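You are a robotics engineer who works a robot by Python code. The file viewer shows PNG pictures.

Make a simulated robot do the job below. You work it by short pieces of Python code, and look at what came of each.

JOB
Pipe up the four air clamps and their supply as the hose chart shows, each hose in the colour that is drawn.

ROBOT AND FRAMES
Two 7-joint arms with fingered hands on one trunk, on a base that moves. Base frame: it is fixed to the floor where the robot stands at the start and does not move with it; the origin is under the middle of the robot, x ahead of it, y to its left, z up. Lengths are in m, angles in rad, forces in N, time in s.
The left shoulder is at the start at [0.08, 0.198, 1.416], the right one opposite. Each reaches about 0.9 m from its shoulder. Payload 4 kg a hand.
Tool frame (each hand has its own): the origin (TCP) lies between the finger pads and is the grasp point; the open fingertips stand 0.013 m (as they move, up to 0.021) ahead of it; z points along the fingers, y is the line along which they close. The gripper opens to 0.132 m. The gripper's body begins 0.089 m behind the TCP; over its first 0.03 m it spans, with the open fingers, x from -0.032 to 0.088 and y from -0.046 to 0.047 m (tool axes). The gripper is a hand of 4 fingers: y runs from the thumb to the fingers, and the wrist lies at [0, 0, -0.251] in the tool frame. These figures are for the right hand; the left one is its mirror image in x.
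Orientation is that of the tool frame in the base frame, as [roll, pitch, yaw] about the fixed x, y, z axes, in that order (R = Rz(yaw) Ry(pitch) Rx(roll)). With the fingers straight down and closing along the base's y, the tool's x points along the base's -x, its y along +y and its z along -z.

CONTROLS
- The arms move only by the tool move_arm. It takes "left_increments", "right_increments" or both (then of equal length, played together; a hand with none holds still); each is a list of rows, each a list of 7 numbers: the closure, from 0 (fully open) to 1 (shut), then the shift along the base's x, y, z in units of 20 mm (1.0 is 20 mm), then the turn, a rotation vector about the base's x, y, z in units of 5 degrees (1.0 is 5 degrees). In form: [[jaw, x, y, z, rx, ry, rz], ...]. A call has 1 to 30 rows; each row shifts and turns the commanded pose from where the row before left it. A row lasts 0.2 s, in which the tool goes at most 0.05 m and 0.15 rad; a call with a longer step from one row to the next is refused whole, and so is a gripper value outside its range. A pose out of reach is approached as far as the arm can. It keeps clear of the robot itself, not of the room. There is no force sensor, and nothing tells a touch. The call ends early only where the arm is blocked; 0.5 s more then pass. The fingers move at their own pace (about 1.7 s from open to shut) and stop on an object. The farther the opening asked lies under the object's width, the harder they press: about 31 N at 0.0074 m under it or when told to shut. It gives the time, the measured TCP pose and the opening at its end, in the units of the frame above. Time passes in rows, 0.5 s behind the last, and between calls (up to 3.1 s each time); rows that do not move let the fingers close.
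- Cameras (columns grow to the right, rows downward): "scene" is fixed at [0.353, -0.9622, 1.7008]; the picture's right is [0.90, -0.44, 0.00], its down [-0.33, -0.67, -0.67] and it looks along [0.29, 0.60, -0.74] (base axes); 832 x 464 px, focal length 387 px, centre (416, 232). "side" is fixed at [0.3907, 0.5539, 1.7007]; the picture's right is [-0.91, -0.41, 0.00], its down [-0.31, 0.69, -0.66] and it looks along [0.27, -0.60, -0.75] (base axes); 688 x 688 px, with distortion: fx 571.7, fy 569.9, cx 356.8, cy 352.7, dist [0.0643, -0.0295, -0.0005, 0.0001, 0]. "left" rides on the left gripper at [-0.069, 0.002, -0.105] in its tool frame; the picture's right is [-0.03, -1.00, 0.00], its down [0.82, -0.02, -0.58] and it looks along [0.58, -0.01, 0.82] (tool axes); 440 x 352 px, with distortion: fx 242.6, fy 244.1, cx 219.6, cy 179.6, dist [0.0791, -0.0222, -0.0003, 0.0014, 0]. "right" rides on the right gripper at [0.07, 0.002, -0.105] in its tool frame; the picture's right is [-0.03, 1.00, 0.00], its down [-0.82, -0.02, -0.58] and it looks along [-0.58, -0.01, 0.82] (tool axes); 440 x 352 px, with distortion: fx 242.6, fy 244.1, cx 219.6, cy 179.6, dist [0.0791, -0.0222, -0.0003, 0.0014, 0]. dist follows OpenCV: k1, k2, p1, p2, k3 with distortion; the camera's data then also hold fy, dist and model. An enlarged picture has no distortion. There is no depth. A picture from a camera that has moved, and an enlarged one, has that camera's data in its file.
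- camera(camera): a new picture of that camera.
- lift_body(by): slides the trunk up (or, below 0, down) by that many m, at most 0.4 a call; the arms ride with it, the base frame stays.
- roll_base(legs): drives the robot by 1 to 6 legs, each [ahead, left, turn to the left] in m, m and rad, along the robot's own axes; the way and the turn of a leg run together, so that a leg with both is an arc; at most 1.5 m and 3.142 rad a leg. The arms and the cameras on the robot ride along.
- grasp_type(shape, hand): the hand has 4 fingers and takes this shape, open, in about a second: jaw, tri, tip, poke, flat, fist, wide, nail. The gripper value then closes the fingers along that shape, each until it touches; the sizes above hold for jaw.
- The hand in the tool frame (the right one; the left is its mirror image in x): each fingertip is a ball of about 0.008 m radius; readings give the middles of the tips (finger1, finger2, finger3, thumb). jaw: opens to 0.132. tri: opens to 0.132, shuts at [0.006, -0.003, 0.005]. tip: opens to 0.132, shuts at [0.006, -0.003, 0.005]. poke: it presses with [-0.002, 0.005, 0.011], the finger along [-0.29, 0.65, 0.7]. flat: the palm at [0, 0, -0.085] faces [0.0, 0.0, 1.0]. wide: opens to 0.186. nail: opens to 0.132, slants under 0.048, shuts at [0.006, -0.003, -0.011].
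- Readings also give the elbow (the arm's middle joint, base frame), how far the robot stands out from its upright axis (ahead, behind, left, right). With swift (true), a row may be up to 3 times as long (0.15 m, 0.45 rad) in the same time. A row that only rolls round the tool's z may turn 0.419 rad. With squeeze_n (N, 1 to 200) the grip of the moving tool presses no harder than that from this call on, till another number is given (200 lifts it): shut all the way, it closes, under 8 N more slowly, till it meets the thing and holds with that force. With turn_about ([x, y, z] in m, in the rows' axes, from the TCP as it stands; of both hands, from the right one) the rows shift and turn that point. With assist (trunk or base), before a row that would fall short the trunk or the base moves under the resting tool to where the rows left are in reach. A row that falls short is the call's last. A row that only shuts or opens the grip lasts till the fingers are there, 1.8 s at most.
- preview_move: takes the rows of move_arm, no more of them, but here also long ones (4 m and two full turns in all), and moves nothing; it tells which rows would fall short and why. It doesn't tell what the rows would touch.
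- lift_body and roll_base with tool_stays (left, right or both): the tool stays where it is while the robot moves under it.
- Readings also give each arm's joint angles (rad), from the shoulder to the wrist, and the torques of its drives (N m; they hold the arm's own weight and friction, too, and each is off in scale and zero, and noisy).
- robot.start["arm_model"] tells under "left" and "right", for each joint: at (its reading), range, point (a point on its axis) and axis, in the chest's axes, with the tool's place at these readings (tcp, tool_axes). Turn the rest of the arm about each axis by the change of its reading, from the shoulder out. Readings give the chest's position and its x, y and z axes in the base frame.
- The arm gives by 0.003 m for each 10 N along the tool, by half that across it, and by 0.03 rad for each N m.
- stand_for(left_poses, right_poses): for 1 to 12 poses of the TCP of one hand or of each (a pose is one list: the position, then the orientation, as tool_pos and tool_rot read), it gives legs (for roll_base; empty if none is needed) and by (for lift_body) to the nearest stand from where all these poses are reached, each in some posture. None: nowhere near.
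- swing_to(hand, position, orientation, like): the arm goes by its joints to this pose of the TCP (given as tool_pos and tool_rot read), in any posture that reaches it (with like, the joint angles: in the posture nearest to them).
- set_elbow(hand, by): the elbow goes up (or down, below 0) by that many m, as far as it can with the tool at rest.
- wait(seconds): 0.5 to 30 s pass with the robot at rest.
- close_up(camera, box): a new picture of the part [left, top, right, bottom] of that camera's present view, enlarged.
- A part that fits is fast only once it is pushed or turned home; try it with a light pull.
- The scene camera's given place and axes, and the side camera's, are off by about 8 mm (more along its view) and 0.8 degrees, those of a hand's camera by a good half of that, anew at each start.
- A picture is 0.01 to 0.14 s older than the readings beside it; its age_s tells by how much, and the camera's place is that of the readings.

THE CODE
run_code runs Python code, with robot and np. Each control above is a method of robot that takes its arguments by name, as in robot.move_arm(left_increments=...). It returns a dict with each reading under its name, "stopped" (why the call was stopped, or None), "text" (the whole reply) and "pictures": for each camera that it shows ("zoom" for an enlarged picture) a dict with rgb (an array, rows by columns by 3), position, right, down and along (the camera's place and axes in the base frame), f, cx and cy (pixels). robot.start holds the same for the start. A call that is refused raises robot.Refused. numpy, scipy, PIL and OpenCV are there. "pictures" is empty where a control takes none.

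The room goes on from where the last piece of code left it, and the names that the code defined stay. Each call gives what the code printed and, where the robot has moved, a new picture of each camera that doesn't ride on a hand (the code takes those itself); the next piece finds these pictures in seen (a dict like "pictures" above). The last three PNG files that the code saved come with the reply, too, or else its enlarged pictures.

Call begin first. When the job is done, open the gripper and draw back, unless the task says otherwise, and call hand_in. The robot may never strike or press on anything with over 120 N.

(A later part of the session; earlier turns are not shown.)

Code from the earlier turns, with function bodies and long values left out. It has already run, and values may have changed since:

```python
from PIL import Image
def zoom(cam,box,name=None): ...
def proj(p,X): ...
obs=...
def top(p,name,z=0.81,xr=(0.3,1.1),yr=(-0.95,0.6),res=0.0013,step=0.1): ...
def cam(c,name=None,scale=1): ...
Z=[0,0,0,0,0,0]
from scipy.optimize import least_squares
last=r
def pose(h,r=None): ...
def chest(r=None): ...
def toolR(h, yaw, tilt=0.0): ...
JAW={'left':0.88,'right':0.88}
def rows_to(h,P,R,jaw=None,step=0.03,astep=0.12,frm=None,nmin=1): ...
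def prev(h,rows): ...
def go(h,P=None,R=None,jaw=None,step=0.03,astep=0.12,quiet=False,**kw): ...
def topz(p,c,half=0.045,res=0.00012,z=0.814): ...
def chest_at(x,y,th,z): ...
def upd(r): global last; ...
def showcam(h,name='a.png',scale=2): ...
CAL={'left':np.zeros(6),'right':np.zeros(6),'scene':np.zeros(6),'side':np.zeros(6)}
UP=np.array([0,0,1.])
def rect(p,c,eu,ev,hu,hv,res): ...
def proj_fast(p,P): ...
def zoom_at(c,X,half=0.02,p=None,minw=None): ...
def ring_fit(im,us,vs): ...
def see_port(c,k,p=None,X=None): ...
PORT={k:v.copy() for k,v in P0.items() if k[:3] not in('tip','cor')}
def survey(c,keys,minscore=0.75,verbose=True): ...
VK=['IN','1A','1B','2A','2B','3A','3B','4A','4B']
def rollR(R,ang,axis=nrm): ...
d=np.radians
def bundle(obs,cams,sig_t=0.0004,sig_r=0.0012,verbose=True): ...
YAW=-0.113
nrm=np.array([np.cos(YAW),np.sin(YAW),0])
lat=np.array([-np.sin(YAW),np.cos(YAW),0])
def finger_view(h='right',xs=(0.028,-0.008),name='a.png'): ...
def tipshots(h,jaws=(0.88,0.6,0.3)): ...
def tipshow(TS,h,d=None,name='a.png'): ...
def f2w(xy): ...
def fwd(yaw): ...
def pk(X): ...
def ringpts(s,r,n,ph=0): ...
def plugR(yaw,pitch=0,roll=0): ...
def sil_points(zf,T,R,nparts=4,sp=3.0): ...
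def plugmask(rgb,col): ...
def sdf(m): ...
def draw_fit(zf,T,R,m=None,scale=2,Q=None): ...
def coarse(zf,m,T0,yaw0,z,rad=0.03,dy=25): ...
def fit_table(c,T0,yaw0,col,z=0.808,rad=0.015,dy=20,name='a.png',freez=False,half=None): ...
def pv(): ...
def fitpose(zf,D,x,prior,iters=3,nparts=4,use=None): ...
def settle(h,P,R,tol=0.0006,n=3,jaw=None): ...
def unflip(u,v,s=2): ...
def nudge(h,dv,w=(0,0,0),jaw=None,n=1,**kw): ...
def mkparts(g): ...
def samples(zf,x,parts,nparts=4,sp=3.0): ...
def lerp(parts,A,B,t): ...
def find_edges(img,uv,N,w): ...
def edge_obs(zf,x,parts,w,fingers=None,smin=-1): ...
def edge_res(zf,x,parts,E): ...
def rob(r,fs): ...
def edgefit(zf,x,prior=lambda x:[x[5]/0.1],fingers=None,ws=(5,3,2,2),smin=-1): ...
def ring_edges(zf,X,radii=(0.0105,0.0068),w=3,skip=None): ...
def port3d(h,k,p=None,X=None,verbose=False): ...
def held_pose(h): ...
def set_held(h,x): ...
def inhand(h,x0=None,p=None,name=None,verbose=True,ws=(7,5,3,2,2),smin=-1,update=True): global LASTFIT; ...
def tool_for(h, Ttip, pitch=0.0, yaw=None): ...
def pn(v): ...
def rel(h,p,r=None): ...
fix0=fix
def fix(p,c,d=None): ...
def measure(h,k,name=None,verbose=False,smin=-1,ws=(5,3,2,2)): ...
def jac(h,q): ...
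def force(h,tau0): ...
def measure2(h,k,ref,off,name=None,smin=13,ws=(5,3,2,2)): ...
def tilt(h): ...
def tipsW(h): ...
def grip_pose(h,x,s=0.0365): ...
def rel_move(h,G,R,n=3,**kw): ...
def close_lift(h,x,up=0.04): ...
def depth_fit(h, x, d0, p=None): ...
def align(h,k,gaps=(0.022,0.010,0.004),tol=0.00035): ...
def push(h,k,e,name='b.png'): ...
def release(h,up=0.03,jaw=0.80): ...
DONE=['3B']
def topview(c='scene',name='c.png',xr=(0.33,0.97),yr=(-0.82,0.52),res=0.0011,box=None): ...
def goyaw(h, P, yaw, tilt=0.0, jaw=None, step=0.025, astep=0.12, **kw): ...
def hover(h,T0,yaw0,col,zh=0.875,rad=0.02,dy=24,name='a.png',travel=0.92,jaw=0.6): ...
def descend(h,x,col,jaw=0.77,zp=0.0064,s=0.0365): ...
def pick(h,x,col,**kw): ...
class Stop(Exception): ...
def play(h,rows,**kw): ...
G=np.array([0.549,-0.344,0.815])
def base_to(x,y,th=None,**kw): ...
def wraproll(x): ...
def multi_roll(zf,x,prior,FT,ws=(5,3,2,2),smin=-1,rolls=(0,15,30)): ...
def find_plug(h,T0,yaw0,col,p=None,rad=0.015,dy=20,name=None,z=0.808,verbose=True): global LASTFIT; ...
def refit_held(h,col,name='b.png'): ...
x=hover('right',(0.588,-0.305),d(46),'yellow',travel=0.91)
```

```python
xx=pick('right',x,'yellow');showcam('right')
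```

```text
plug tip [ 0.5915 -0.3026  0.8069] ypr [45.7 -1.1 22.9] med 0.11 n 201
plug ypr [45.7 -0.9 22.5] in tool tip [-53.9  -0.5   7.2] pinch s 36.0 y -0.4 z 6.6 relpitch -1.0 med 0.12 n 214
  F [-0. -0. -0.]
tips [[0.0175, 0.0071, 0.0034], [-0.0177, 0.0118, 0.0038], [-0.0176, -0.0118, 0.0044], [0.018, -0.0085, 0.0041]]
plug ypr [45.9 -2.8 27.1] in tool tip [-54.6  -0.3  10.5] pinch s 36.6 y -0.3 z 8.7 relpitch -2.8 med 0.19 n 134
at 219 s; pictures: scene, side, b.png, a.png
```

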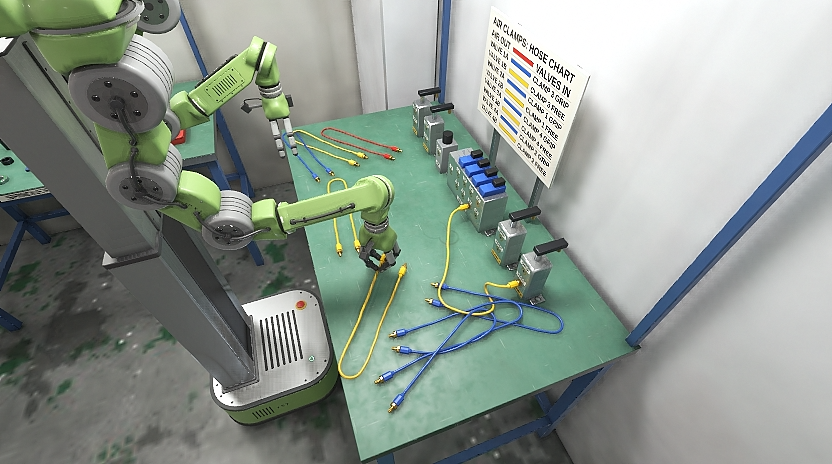

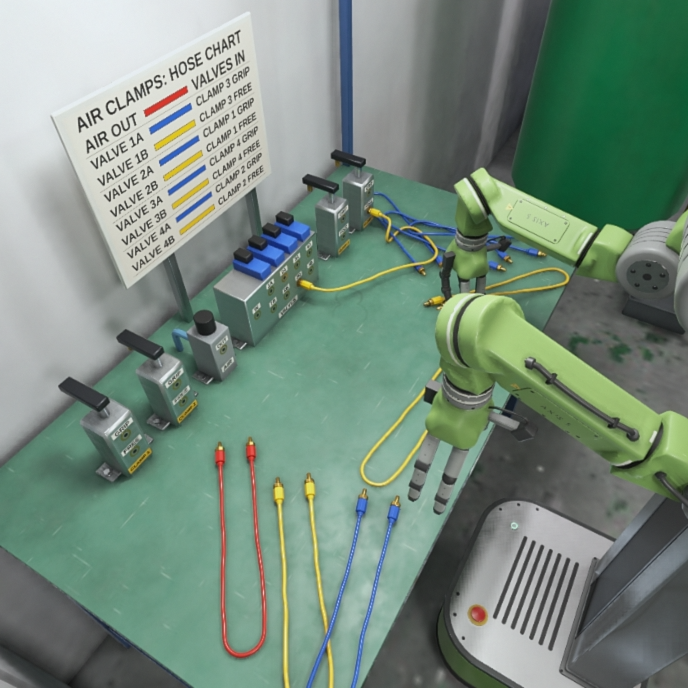

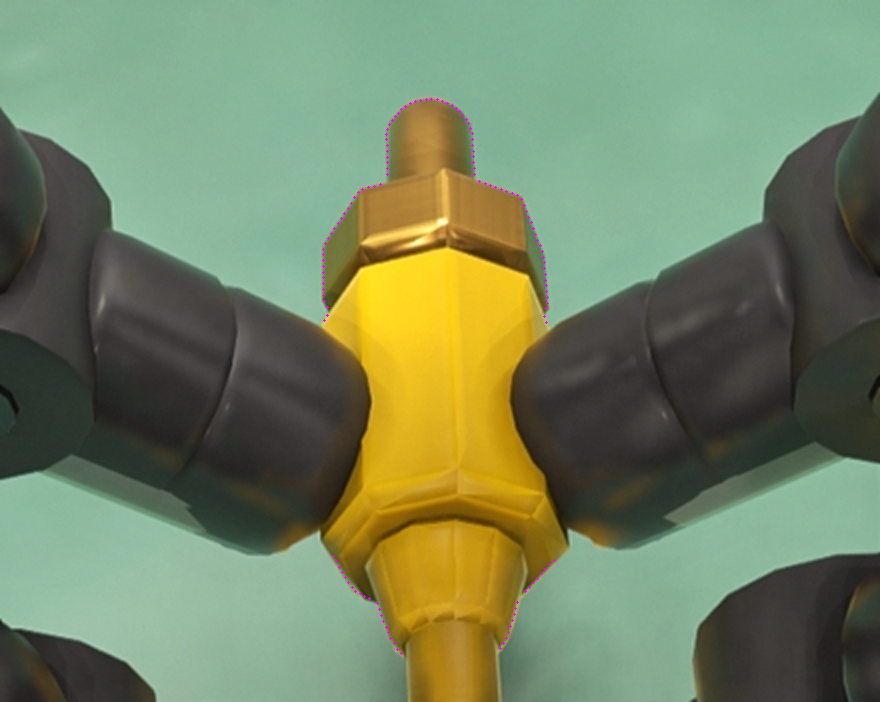

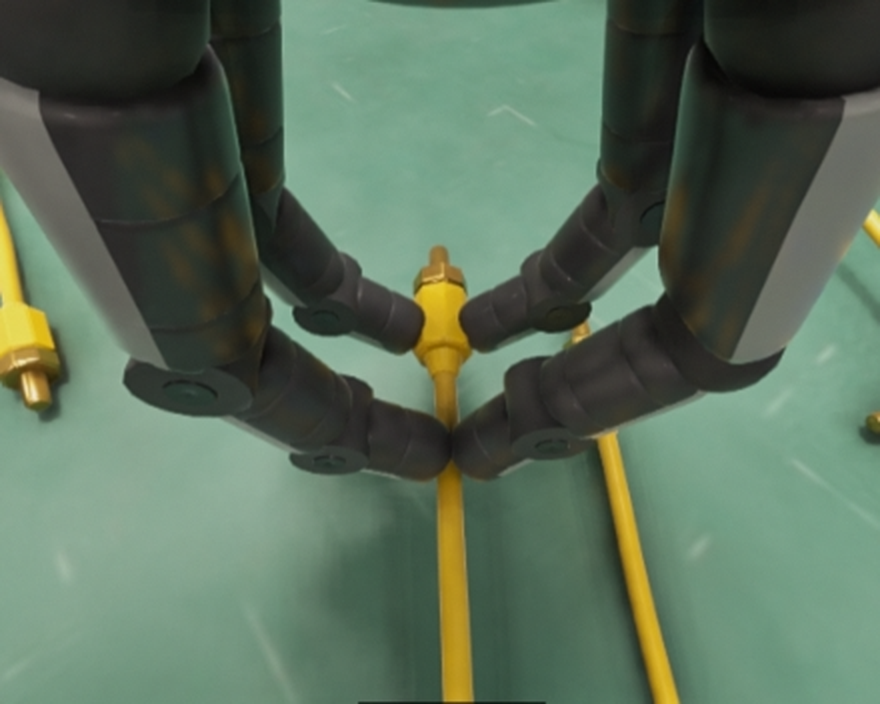

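```python
upd(robot.wait(seconds=1.0));inhand('right')
tau0=np.array(last['right_joint torques'])
nudge('right',-0.038*UP,n=6);upd(robot.wait(seconds=0.5));print(force('right',tau0),pose('right')[0])
play('right',[[0.92]+Z]*2+[[0.87]+Z]*2+[[0.80]+Z]*2);upd(robot.wait(seconds=0.5))
x=held_pose('right');x=find_plug('right',x[:2],x[3],'yellow',rad=0.008,dy=8)
tau0=np.array(last['right_joint torques'])
G,R,pin=grip_pose('right',x);G[2]=pin[2]+0.006;rel_move('right',G,R,n=2);upd(robot.wait(seconds=0.5))
x=inhand('right',x);print(force('right',tau0))
for i in range(3):
    nudge('right',-0.001*UP);upd(robot.wait(seconds=0.5));x=inhand('right',x,name='b.png');F=force('right',tau0);print(F,last['right_fingertips'])
    if F[2]<-3: break
```

```text
plug ypr [46.  -3.1 27.1] in tool tip [-54.5  -0.2  11.1] pinch s 36.6 y -0.3 z 9.0 relpitch -3.2 med 0.18 n 134
[ 0.208   0.175  -1.3105] [ 0.5546 -0.3398  0.8161]
plug tip [ 0.5917 -0.3007  0.8067] ypr [46.3 -1.  23.2] med 0.12 n 198
plug ypr [46.3 -1.1 23.1] in tool tip [-54.4   0.4   7. ] pinch s 36.4 y 0.3 z 6.4 relpitch -1.0 med 0.13 n 214
[ 0.0707 -0.1121 -0.3413]
plug ypr [46.4 -1.1 23.2] in tool tip [-54.9   0.2   6.7] pinch s 36.9 y 0.1 z 6.1 relpitch -1.0 med 0.13 n 210
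[ 0.1641  0.5731 -1.545 ] [[0.0178, 0.0214, 0.0047], [-0.0189, 0.0211, 0.0048], [-0.018, -0.0215, 0.0051], [0.0182, -0.0209, 0.0058]]
plug ypr [46.3 -1.  23. ] in tool tip [-54.8   0.2   6.5] pinch s 36.8 y 0.1 z 5.9 relpitch -1.0 med 0.13 n 213
[ 0.1044  1.0043 -3.258 ] [[0.0178, 0.0214, 0.0047], [-0.0189, 0.0211, 0.0048], [-0.018, -0.0215, 0.0051], [0.0182, -0.0209, 0.0058]]
at 228 s; pictures: scene, side, b.png
```

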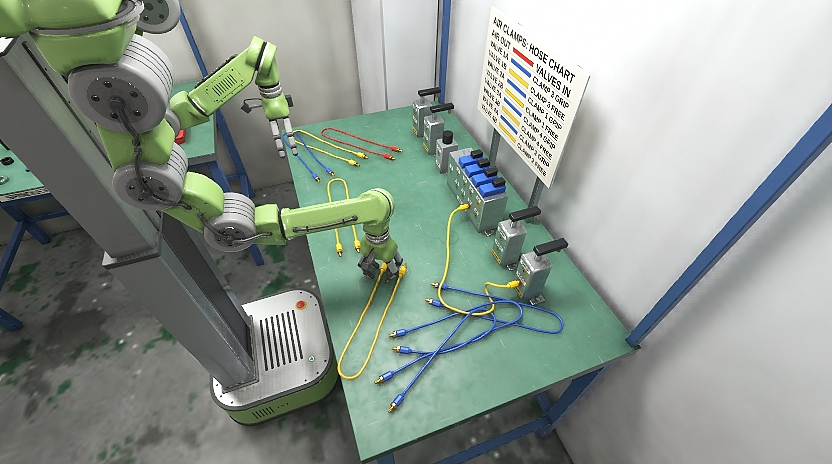

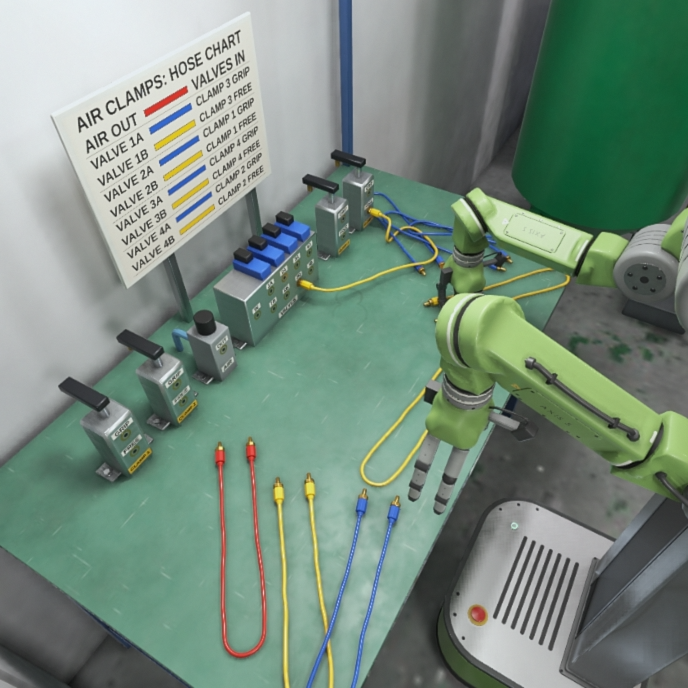

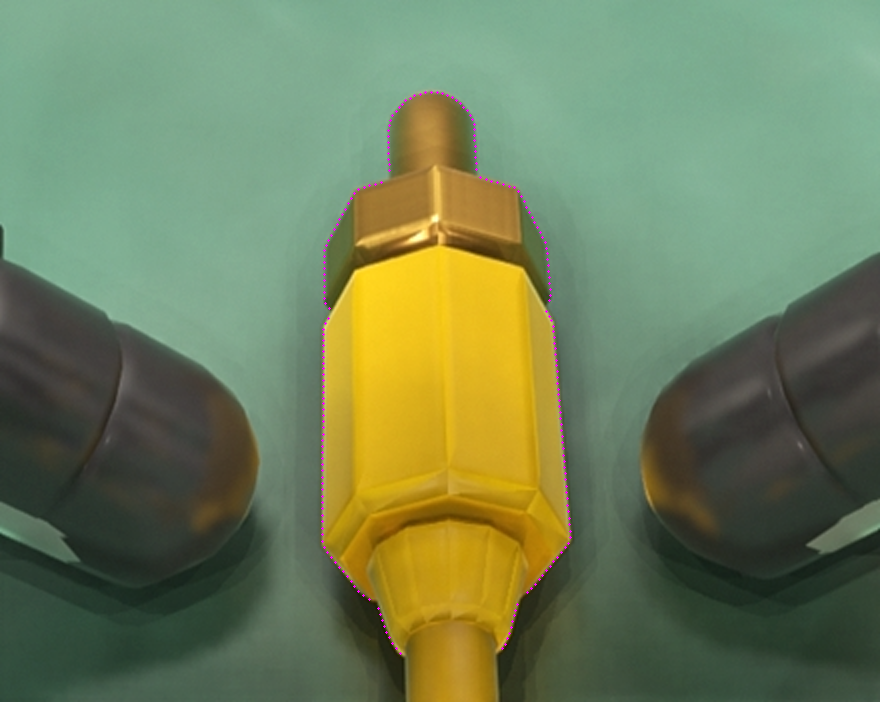

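```python
set_held('right',x)
play('right',[[0.87]+Z]*2+[[0.92]+Z]*2+[[1.0]+Z]*3);upd(robot.wait(seconds=0.5));inhand('right');print(force('right',tau0),last['right_fingertips'])
nudge('right',UP*0.012,n=3);upd(robot.wait(seconds=0.5));inhand('right')
nudge('right',UP*0.03,n=3)
for i in range(3):
    upd(robot.wait(seconds=2));inhand('right',name='b.png')
print(last['right_fingertips'])
```

```text
plug ypr [47.1 -0.8 19.5] in tool tip [-54.8   0.5   5.8] pinch s 36.8 y 0.1 z 5.2 relpitch -0.9 med 0.21 n 143
[ 0.3653 -0.2517 -2.6468] [[0.0176, 0.0075, 0.0026], [-0.0177, 0.0135, 0.0028], [-0.0181, -0.0124, 0.0024], [0.0189, -0.0089, 0.0024]]
plug ypr [46.9 -3.8 22.5] in tool tip [-54.6   0.2   9.9] pinch s 36.7 y -0.2 z 7.5 relpitch -3.7 med 0.18 n 139
plug ypr [46.7 -4.9 21.4] in tool tip [-55.3   0.3  12.2] pinch s 37.4 y 0.1 z 9.1 relpitch -4.8 med 0.12 n 137
plug ypr [46.8 -4.9 21.5] in tool tip [-55.3   0.3  12.2] pinch s 37.4 y 0.1 z 9.1 relpitch -4.8 med 0.13 n 141
plug ypr [46.8 -4.9 21.4] in tool tip [-55.3   0.3  12.2] pinch s 37.4 y 0.1 z 9.1 relpitch -4.8 med 0.13 n 141
[[0.0175, 0.0081, 0.004], [-0.0183, 0.0145, 0.0061], [-0.0181, -0.0131, 0.0059], [0.0179, -0.0102, 0.0049]]
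at 239 s; pictures: scene, side, b.png
```

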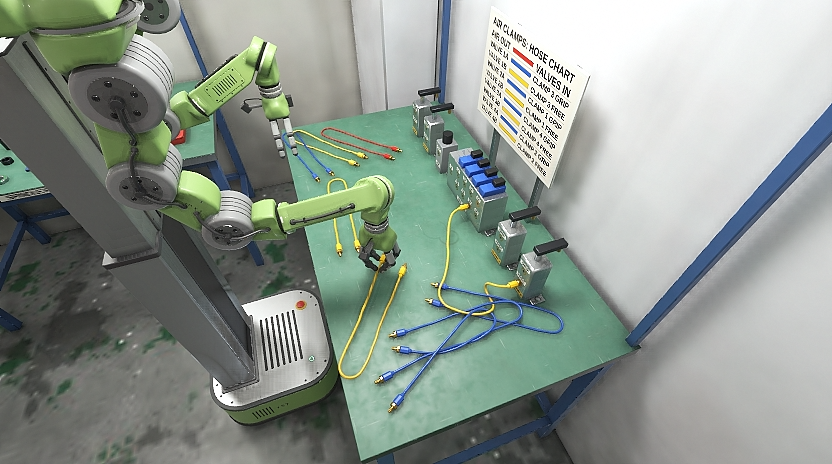

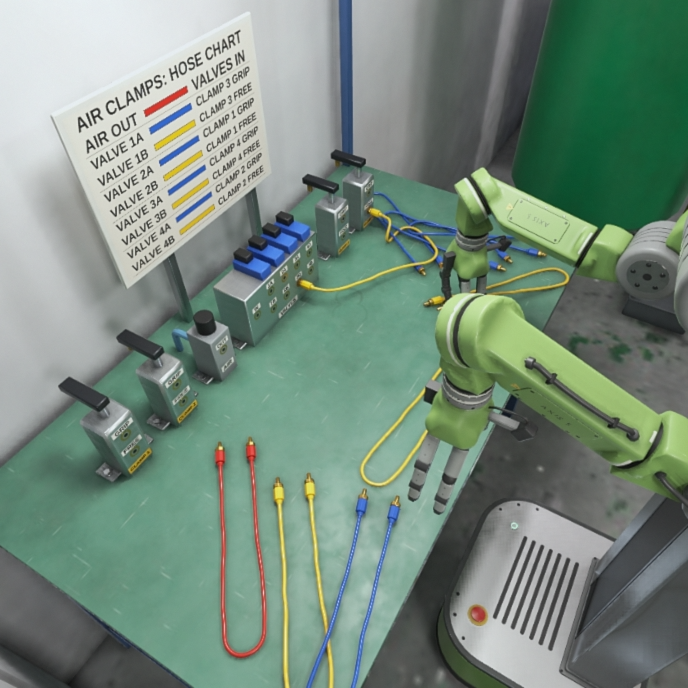

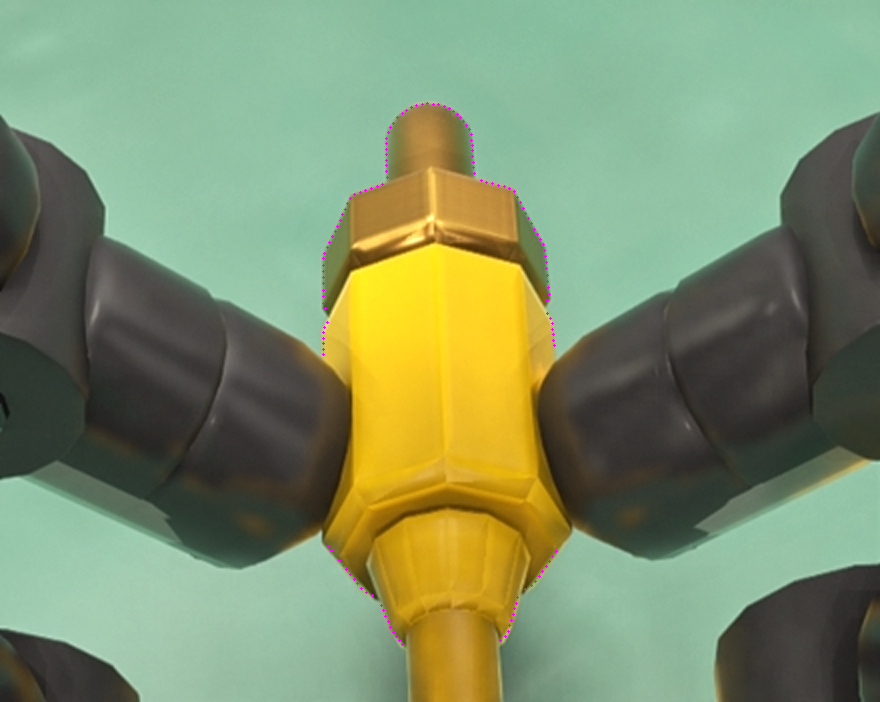

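```python
go('right',np.array([0.62,-0.26,0.865]),toolR('right',d(35)),step=0.015)
base_to(0.275,-0.06)
def approach(h,k,col,gap=0.045,via=()):
    for P,yw in via: goyaw(h,np.array(P),yw,step=0.015,astep=0.08)
    P1,R1=tool_for(h,PORT[k]-gap*nrm)
    go(h,P1,R1,step=0.015,astep=0.08);upd(robot.wait(seconds=0.5))
    refit_held(h,col)
    return align(h,k)
x,X,e=approach('right','1B','yellow')
showcam('right')
```

```text
right at [ 0.6212 -0.2602  0.8661] err [ 1.2 -0.2  1.1] rot err [-0.1595  0.168   0.1563] q [-0.133, -0.049, 0.546, 1.203, 2.421, 2.103, 0.265]
base [0.2734, -0.0655, -0.105] L [0.5728, 0.1226, 1.0005] R [0.7488, -0.2594, 0.8642]
right at [ 0.7998 -0.1483  0.8565] err [-1.1857  1.2829 -0.9138] rot err [-0.2051  0.0124 -0.026 ] q [-0.382, 0.204, 0.337, 1.103, 2.492, 1.904, 1.356]
plug ypr [-7.  -0.2 20.2] in tool tip [-55.7   0.   13.2] pinch s 37.9 y 0.1 z 9.8 relpitch -5.0 med 0.31 n 138
1B tip-port [-45.71  -0.82  -0.23] yaw -0.6 pitch -0.2 | pinch s 37.9 y 0.1 z 9.9 med 0.31 n 139 | port [-0.05  1.23 -1.52] [96, 96]
1B tip-port [-22.84  -0.27   1.33] yaw -0.4 pitch 0.4 | pinch s 37.2 y 0.1 z 9.6 med 0.33 n 144 | port [0.01 0.95 0.17] [96, 96]
1B tip-port [-11.62   0.04   1.23] yaw -0.4 pitch -0.6 | pinch s 36.3 y 0.2 z 8.2 med 0.21 n 139 | port [ 0.13  0.24 -0.82] [84, 92]
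1B tip-port [-3.58  0.57 -0.68] yaw -0.4 pitch -0.6 | pinch s 36.2 y 0.2 z 8.2 med 0.20 n 139 | port [-0.19  2.09 -0.81] [81, 77]
1B tip-port [-4.25  0.23 -0.44] yaw -0.4 pitch -0.7 | pinch s 36.2 y 0.1 z 8.2 med 0.20 n 139 | port [ 1.04  1.09 -1.36] [83, 77]
1B tip-port [-3.92 -0.48 -0.12] yaw -0.3 pitch -0.6 | pinch s 36.3 y 0.2 z 8.2 med 0.18 n 139 | port [-1.16  1.09 -0.51] [81, 77]
1B tip-port [-4.32  0.12  0.26] yaw -0.4 pitch -0.7 | pinch s 36.2 y 0.2 z 8.2 med 0.20 n 139 | port [-0.73 -0.31 -0.16] [80, 75]
at 259 s; pictures: scene, side, b.png, a.png
```

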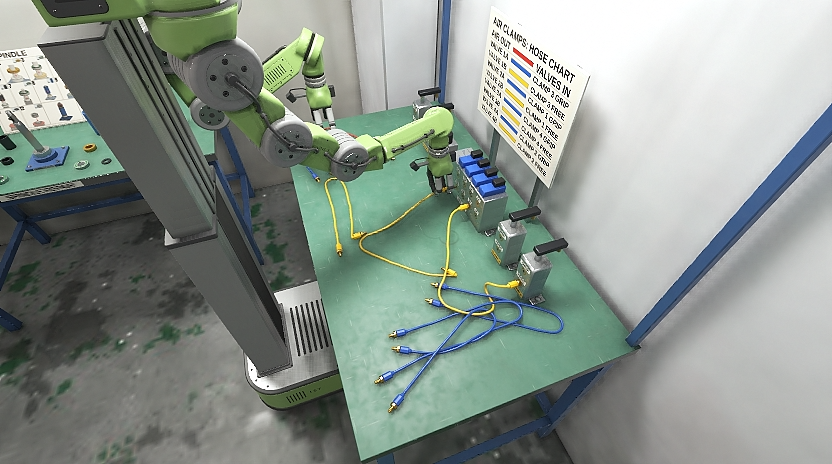

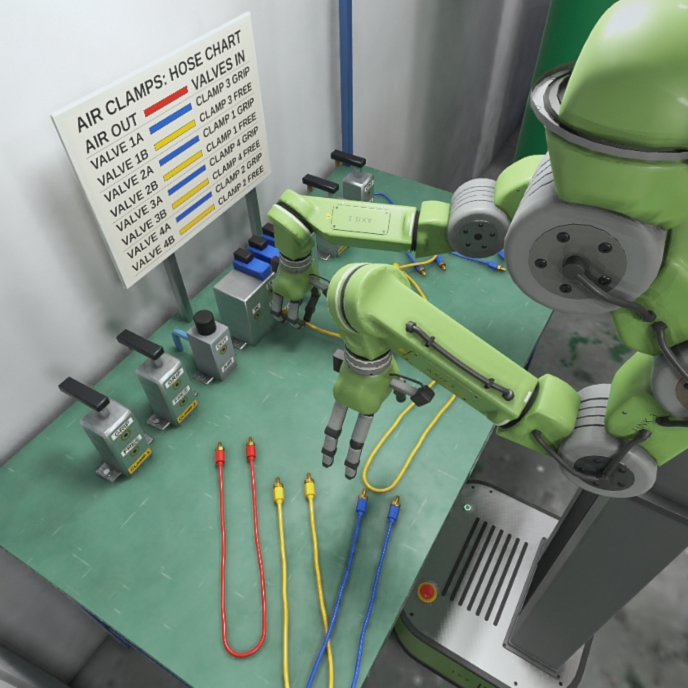

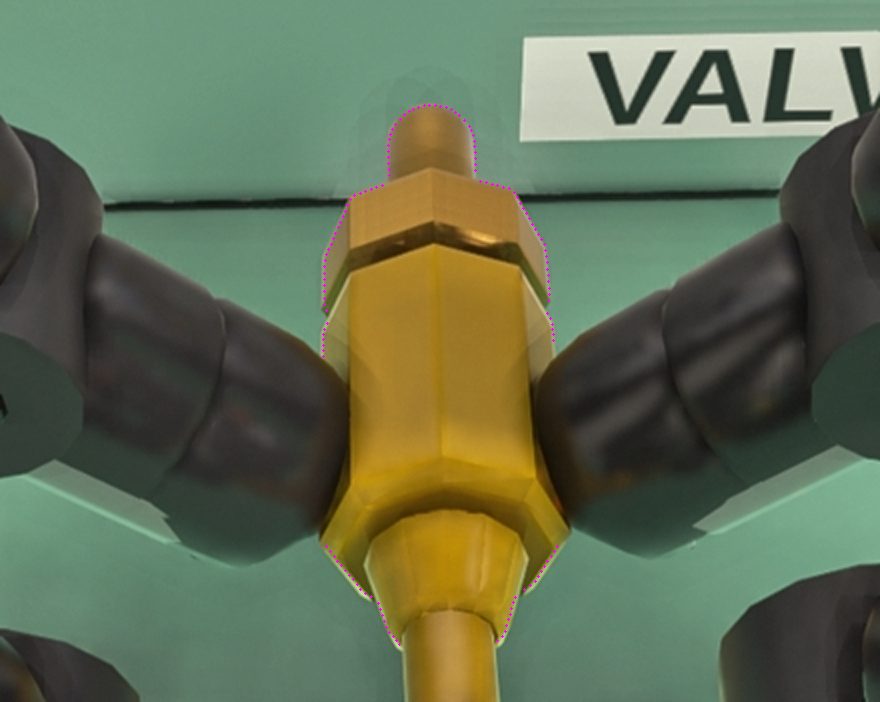

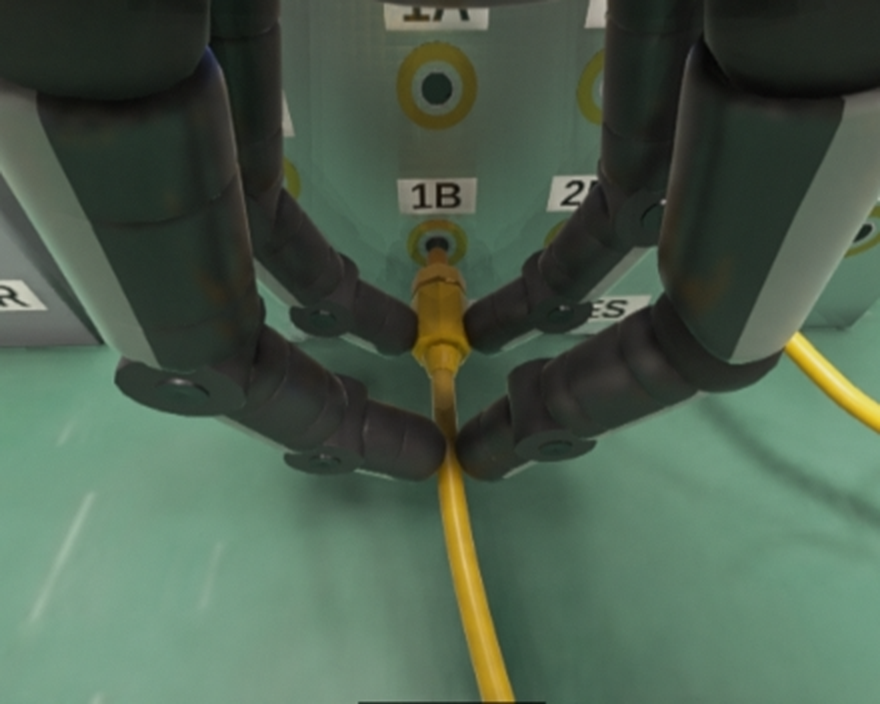

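```python
e2=e.copy();e2[2]=-0.0001
ok=push('right','1B',e2)
if ok:
    release('right');DONE.append('1B')
showcam('right')
topview(xr=(0.35,0.95),yr=(-0.7,0.1),res=0.0008,box=[290,160,590,420])
```

```text
cmd 5.0 depth 3.44 (sc 0.30) F [ 3.8  0.4 -0.1] yaw -0.9 pitch -0.2 pinch s 35.9 z 8.0 med 0.17
  cmd 20.5 depth 1.36 (sc 0.05) F [ 8.3  1.1 -4.1] yaw -1.6 pitch -4.6 pinch s 34.2 z 6.0 med 0.61
  cmd 23.5 depth 13.92 (sc 0.05) F [ 7.9  1.1 -2.9] yaw -2.8 pitch 1.1 pinch s 38.1 z 11.8 med 0.90
  cmd 16.2 depth 14.95 (sc 0.05) F [-3.5  0.5 -1.8] yaw -4.2 pitch -4.3 pinch s 34.2 z 5.1 med 0.97
at 271 s; pictures: scene, side, b.png, a.png, c.png
```

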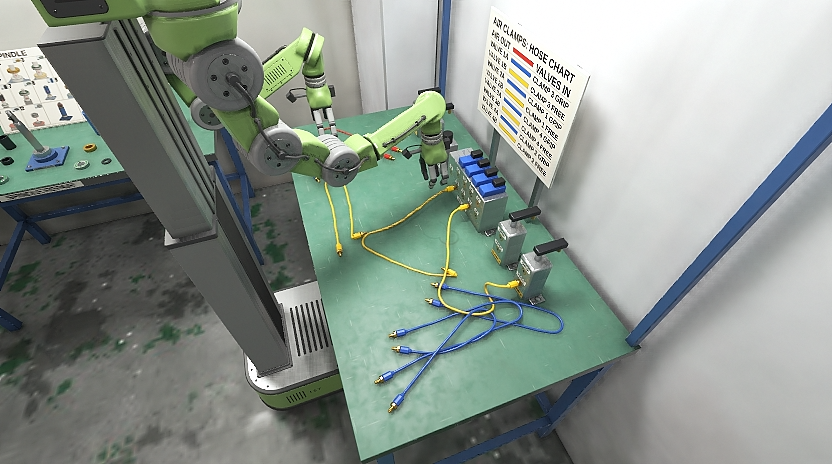

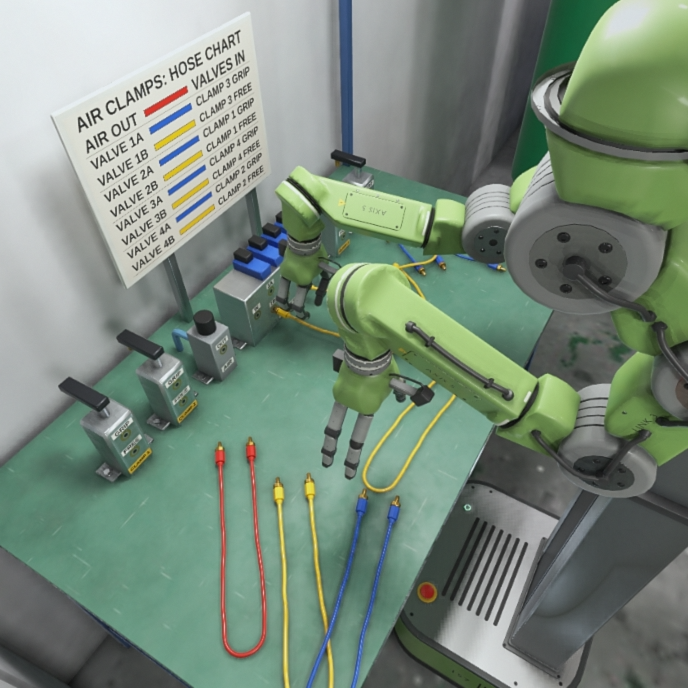

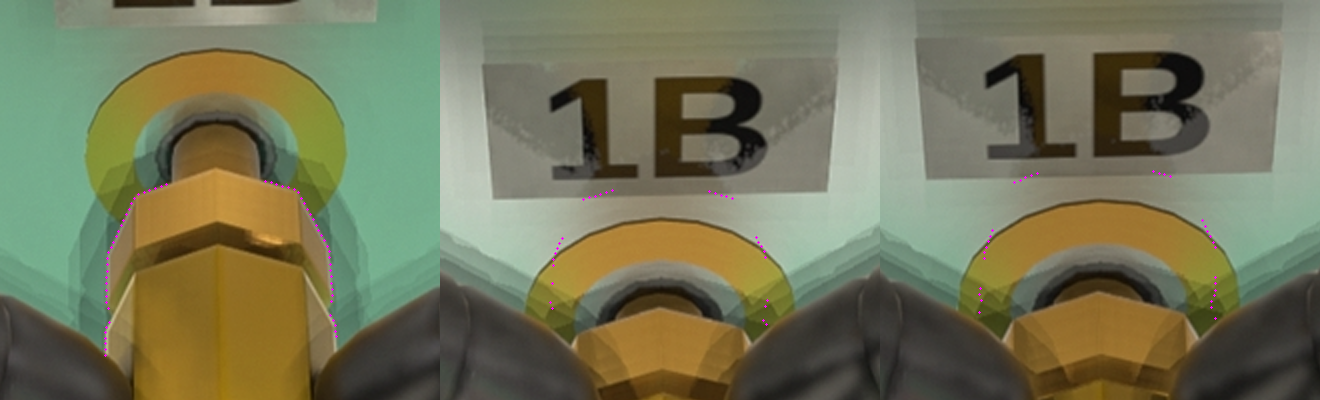

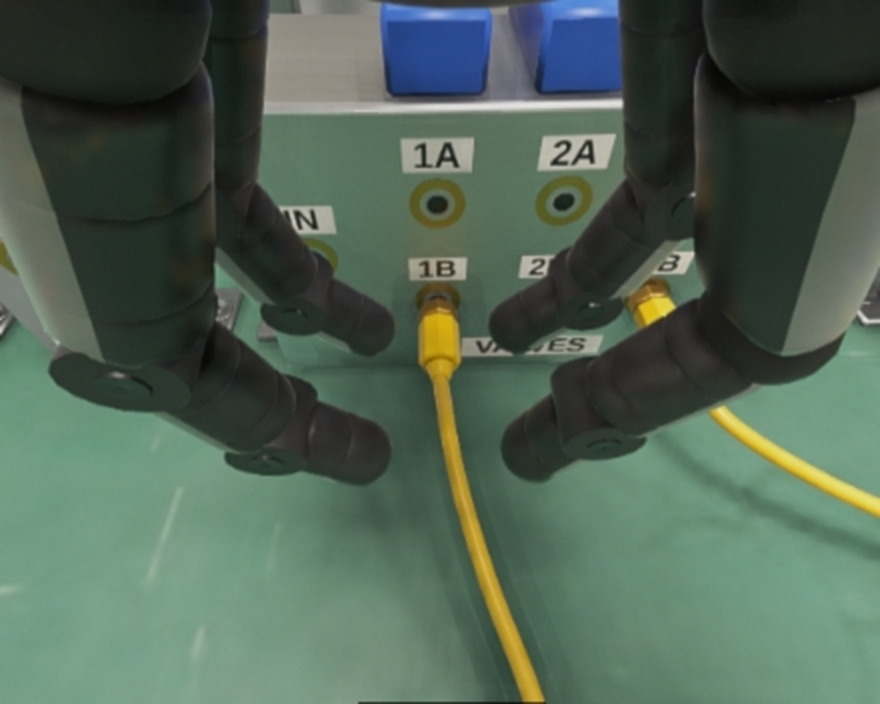

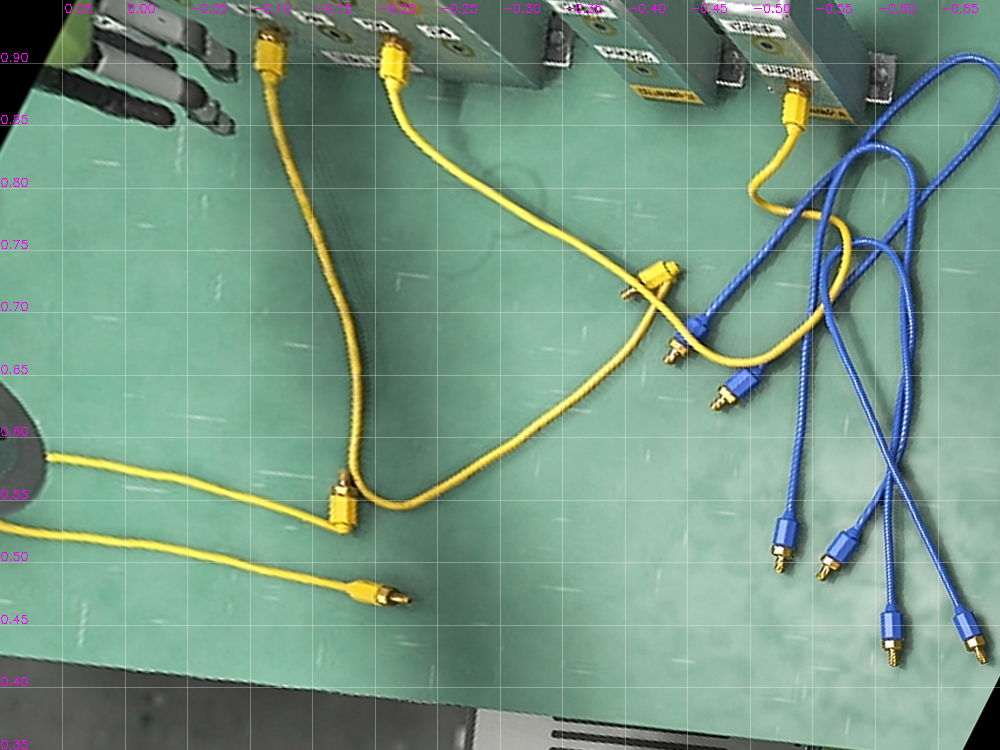

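```python
DONE.remove('1B')
def fit_in_port(h,k,col,ref=None,p=None,name='b.png',deps=(0.0135,0.007)):
    p=p or cam(h);Pt,Rt=pose(h);FT=[Pt+Rt@np.array(t_) for t_ in last[h+'_fingertips']]
    C=PORT[k].copy()
    if ref: X,info=port3d(h,ref,p);C=C+X-PORT[ref]
    z=zoom_at(h,C-0.016*nrm,0.028,p);zf=fix(z,h);best=None
    for dep in deps:
        x0=np.r_[C+dep*nrm,YAW,0,0]
        def pr(x):
            a=plugR(*x[3:])[:,0];q=x[:3]-a*((x[:3]-C)@nrm)/(a@nrm)-C
            return [q@lat/0.0015,q[2]/0.0015,x[4]/0.1]
        x,r,Q=multi_roll(zf,x0,pr,FT,ws=(14,8,4,2,2),smin=15)
        sc=np.sum(np.exp(-0.5*(r/0.3)**2))
        if best is None or sc>best[0]: best=(sc,x,r,Q)
    _,x,r,Q=best;dep,sc=depth_fit(h,x,0.01,p)
    print(k,'in port',pn(x[:3]-C),'yaw %.1f pitch %.1f roll %.1f'%tuple(np.degrees(x[3:]-[YAW,0,0])),'depth %.2f sc %.2f'%(dep*1000,sc),'med %.2f n %d'%(np.median(abs(r)),len(r)))
    global LASTFIT;LASTFIT=dict(im=draw_fit(zf,x[:3],plugR(*x[3:]),Q=Q),med=np.median(abs(r)),n=len(r))
    if name: Image.fromarray(LASTFIT['im']).save(name)
    return x,dep
x,dep=fit_in_port('right','1B','yellow','1A')
```

```text
1B in port [8.17 0.15 0.27] yaw -0.1 pitch 1.9 roll 21.2 depth 8.11 sc 0.30 med 0.07 n 134
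at 271 s; pictures: b.png
```

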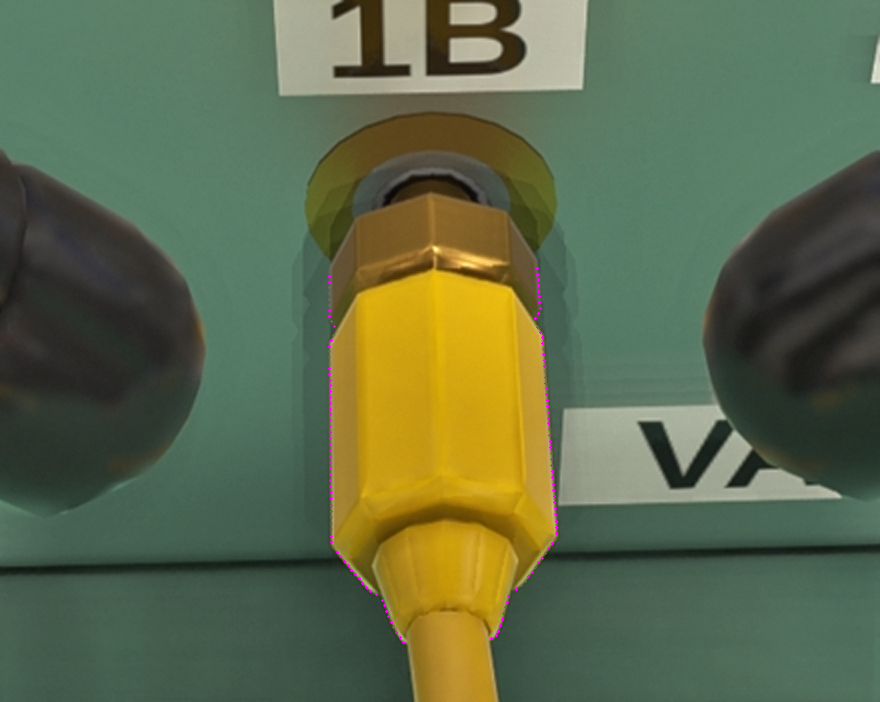

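```python
def regrip_pose(h,x,s=0.0365,zp=0.004,tl=d(3)):
    a=plugR(*x[3:])[:,0];pin=x[:3]-s*a;R=toolR(h,x[3],tl);sg=-1 if h=='right' else 1
    return pin-R@np.array([sg*0.018,0,zp]),R
def state(h,guess,tau0,cmd=0,ims=None):
    p=cam(h);x=inhand(h,p=p,verbose=False,smin=13,ws=(7,4,2,2),update=False);fit=LASTFIT
    good=fit['med']<0.35 and fit['n']>40
    if good: set_held(h,x)
    dep,sc=depth_fit(h,x,guess,p);F=force(h,tau0);good=good and sc>0.12
    print('  cmd %.1f depth %.2f (sc %.2f) F'%(cmd*1000,dep*1000,sc),np.round(pn(F)/1000,1),'yaw %.1f pitch %.1f pinch s %.1f z %.1f med %.2f n %d'%(np.degrees(x[3]-YAW),np.degrees(x[4]),fit['s']*1000,fit['pin'][2]*1000,fit['med'],fit['n']),'' if good else 'BAD FIT')
    if ims is not None: ims.append(fit['im'][:500,220:660])
    return x,dep,F,good
def push_home(h,cmd,tau0,name='b.png',ims=None):
    ims=ims if ims is not None else []
    def step(to,guess=0.012):
        nonlocal cmd
        nudge(h,(to-cmd)*nrm,n=max(2,int(abs(to-cmd)/0.002)));cmd=to;upd(robot.wait(seconds=0.5))
        return state(h,guess,tau0,cmd,ims)
    def out(ok):
        Image.fromarray(np.hstack(ims[:1]+ims[-2:])).save(name);return ok
    s0=None
    x,dep,F,good=step(0.016)
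    while good and dep<0.0124 and cmd<0.029 and F@nrm<32 and LASTFIT['s']>0.030:
        x,dep,F,good=step(cmd+0.003)
    if not good or dep<0.0124: print('not home');return out(False)
    x,dep,F,good=step(cmd-max(0,F@nrm)*0.00052-0.0028)
    if good and F@nrm>-3.5: x,dep,F,good=step(cmd-0.002)
    if not good or dep<0.0124: print('came out or bad fit');return out(False)
    nudge(h,-(F@nrm)*0.0005*nrm,n=2)
    return out(True)
def regrip(h,x):
    G,R=regrip_pose(h,x);rel_move(h,G,R,n=2);upd(robot.wait(seconds=0.5))
    x=inhand(h,x,smin=15,ws=(12,7,4,2,2));tau0=np.array(last[h+'_joint torques'])
    play(h,[[0.87]+Z]*2+[[0.92]+Z]*2+[[1.0]+Z]*3);upd(robot.wait(seconds=0.5));print(last[h+'_fingertips'])
    return tau0
G,R=regrip_pose('right',x)
go('right',G+0.025*UP,R,step=0.012);go('right',G+0.003*UP,R,step=0.006);upd(robot.wait(seconds=0.5))
x,dep=fit_in_port('right','1B','yellow','1A',deps=(0.008,))
tau0=regrip('right',x)
x,dep,F,good=state('right',0.008,tau0)
Image.fromarray(LASTFIT['im']).save('a.png')
if good:
    ok=push_home('right',dep,tau0)
```

```text
right at [ 0.8559 -0.1552  0.8776] err [ 1.4589 -0.2782  1.3236] rot err [-0.0181  0.1382 -0.1234] q [-0.332, 0.464, 0.255, 0.873, 2.527, 1.871, 1.316]
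right at [ 0.8545 -0.1547  0.855 ] err [0.0589 0.2218 0.7236] rot err [-0.1318  0.1514 -0.1292] q [-0.335, 0.497, 0.195, 0.826, 2.574, 1.77, 1.367]
1B in port [10.09 -0.1  -1.79] yaw -0.2 pitch 3.5 roll 20.9 depth 7.32 sc 0.30 med 0.21 n 126
plug ypr [-6.6  2.8 21. ] in tool tip [-55.    0.5   3.2] pinch s 37.0 y 0.5 z 3.1 relpitch -0.1 med 0.20 n 138
[[0.0181, 0.008, 0.0008], [-0.0171, 0.0123, 0.0038], [-0.0184, -0.0118, 0.0032], [0.0174, -0.0102, 0.0018]]
  cmd 0.0 depth 9.50 (sc 0.30) F [3.  0.6 3.3] yaw 0.4 pitch 2.1 pinch s 37.9 z 1.2 med 0.24 n 103 
  cmd 16.0 depth 9.80 (sc 0.30) F [13.5 -0.1  2.9] yaw 0.6 pitch 3.8 pinch s 37.3 z 1.1 med 0.16 n 103 
  cmd 19.0 depth 12.71 (sc 0.30) F [11.7 -0.3  3.2] yaw 0.4 pitch -1.1 pinch s 34.4 z -3.1 med 0.11 n 104 
  cmd 10.1 depth 13.30 (sc 0.30) F [-3.6  0.7  5.3] yaw 0.3 pitch -3.6 pinch s 35.2 z -2.8 med 0.10 n 94
at 283 s; pictures: scene, side, a.png, b.png
```

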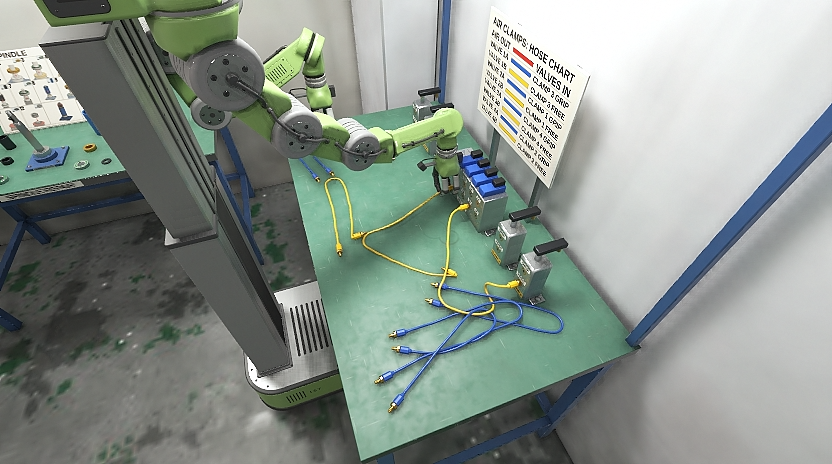

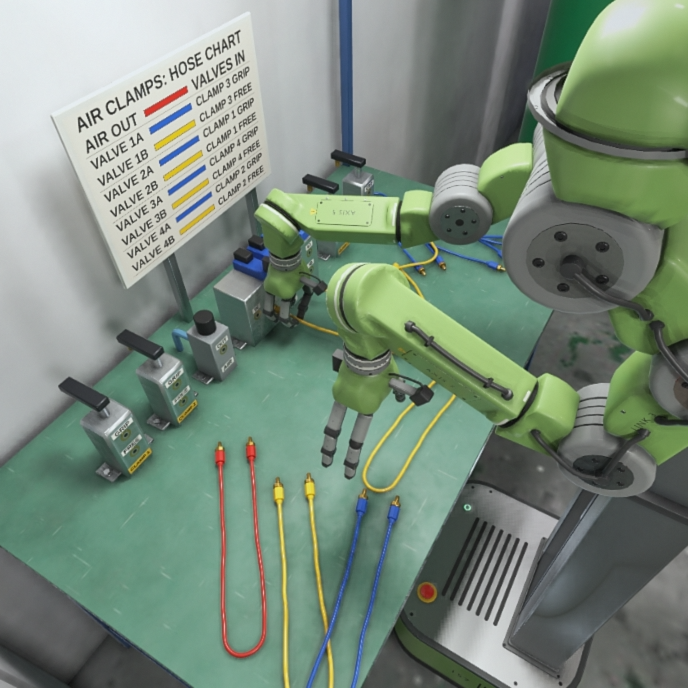

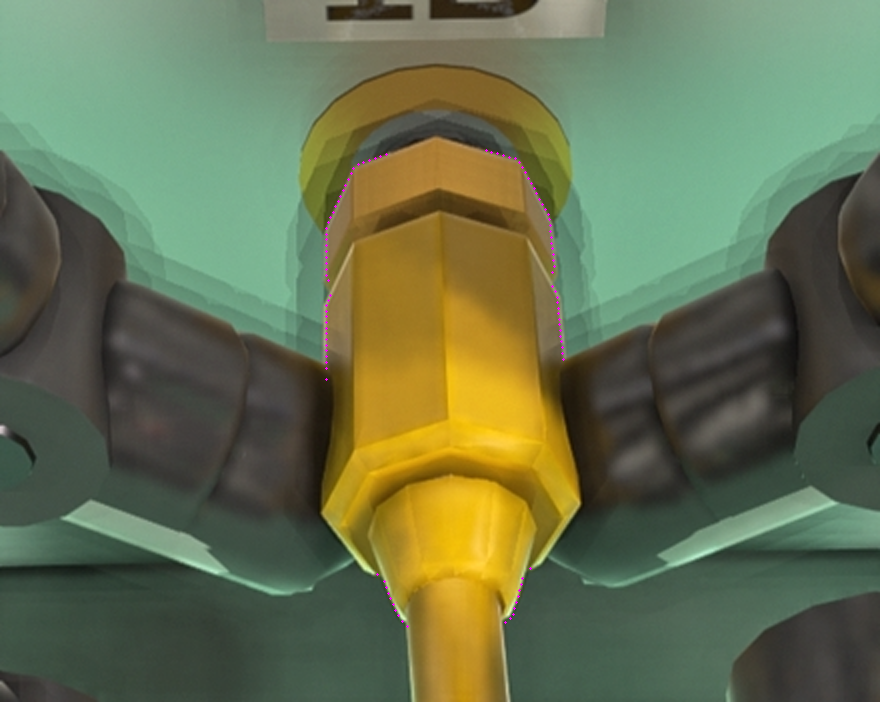

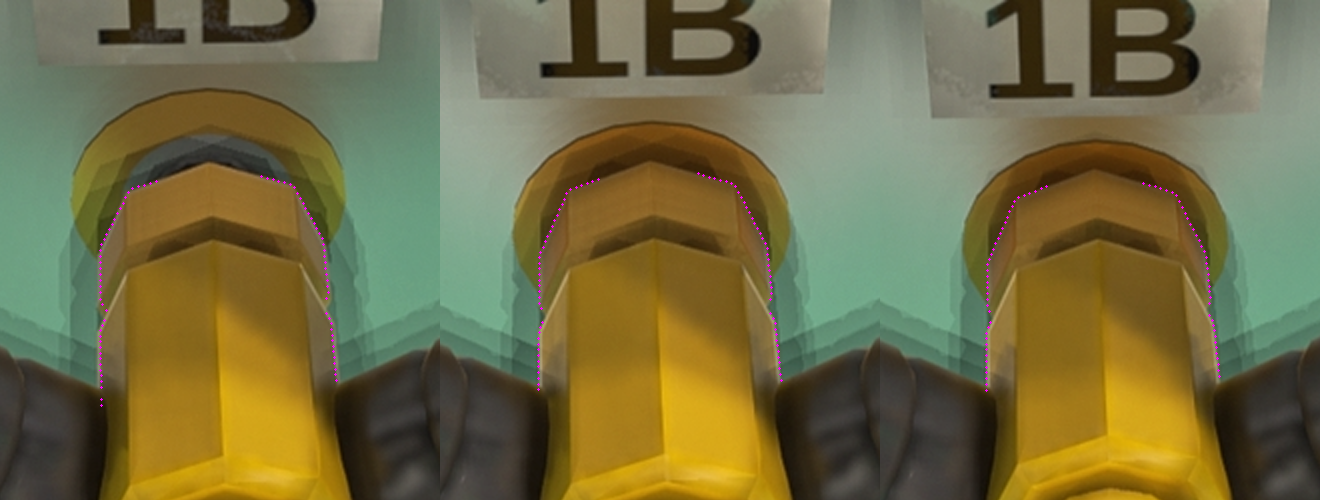

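```python
release('right');DONE.append('1B')
x,dep=fit_in_port('right','1B','yellow','1A')
go('right',np.array([0.72,-0.25,0.92]),toolR('right',YAW),jaw=0.2)
go('right',np.array([0.69,-0.42,0.90]),toolR('right',YAW));upd(robot.wait(seconds=0.5))
p=showcam('right')
top(fix(p,'right'),'c.png',z=0.806,xr=(0.6,0.84),yr=(-0.56,-0.28),res=0.0004,step=0.02)
```

```text
1B in port [12.59 -0.08 -0.14] yaw 0.2 pitch -2.3 roll 21.5 depth 13.05 sc 0.30 med 0.09 n 118
right at [ 0.7197 -0.2486  0.9211] err [-0.3  1.4  1.1] rot err [ 0.1792 -0.2505  0.2529] q [-0.159, -0.18, 0.679, 1.375, 2.244, 2.384, 0.833]
right at [ 0.6903 -0.4228  0.9011] err [ 0.3 -2.8  1.1] rot err [ 0.1102  0.1604 -0.0914] q [0.3, -0.178, 0.663, 1.325, 2.316, 2.279, 0.454]
at 292 s; pictures: scene, side, b.png, a.png, c.png
```

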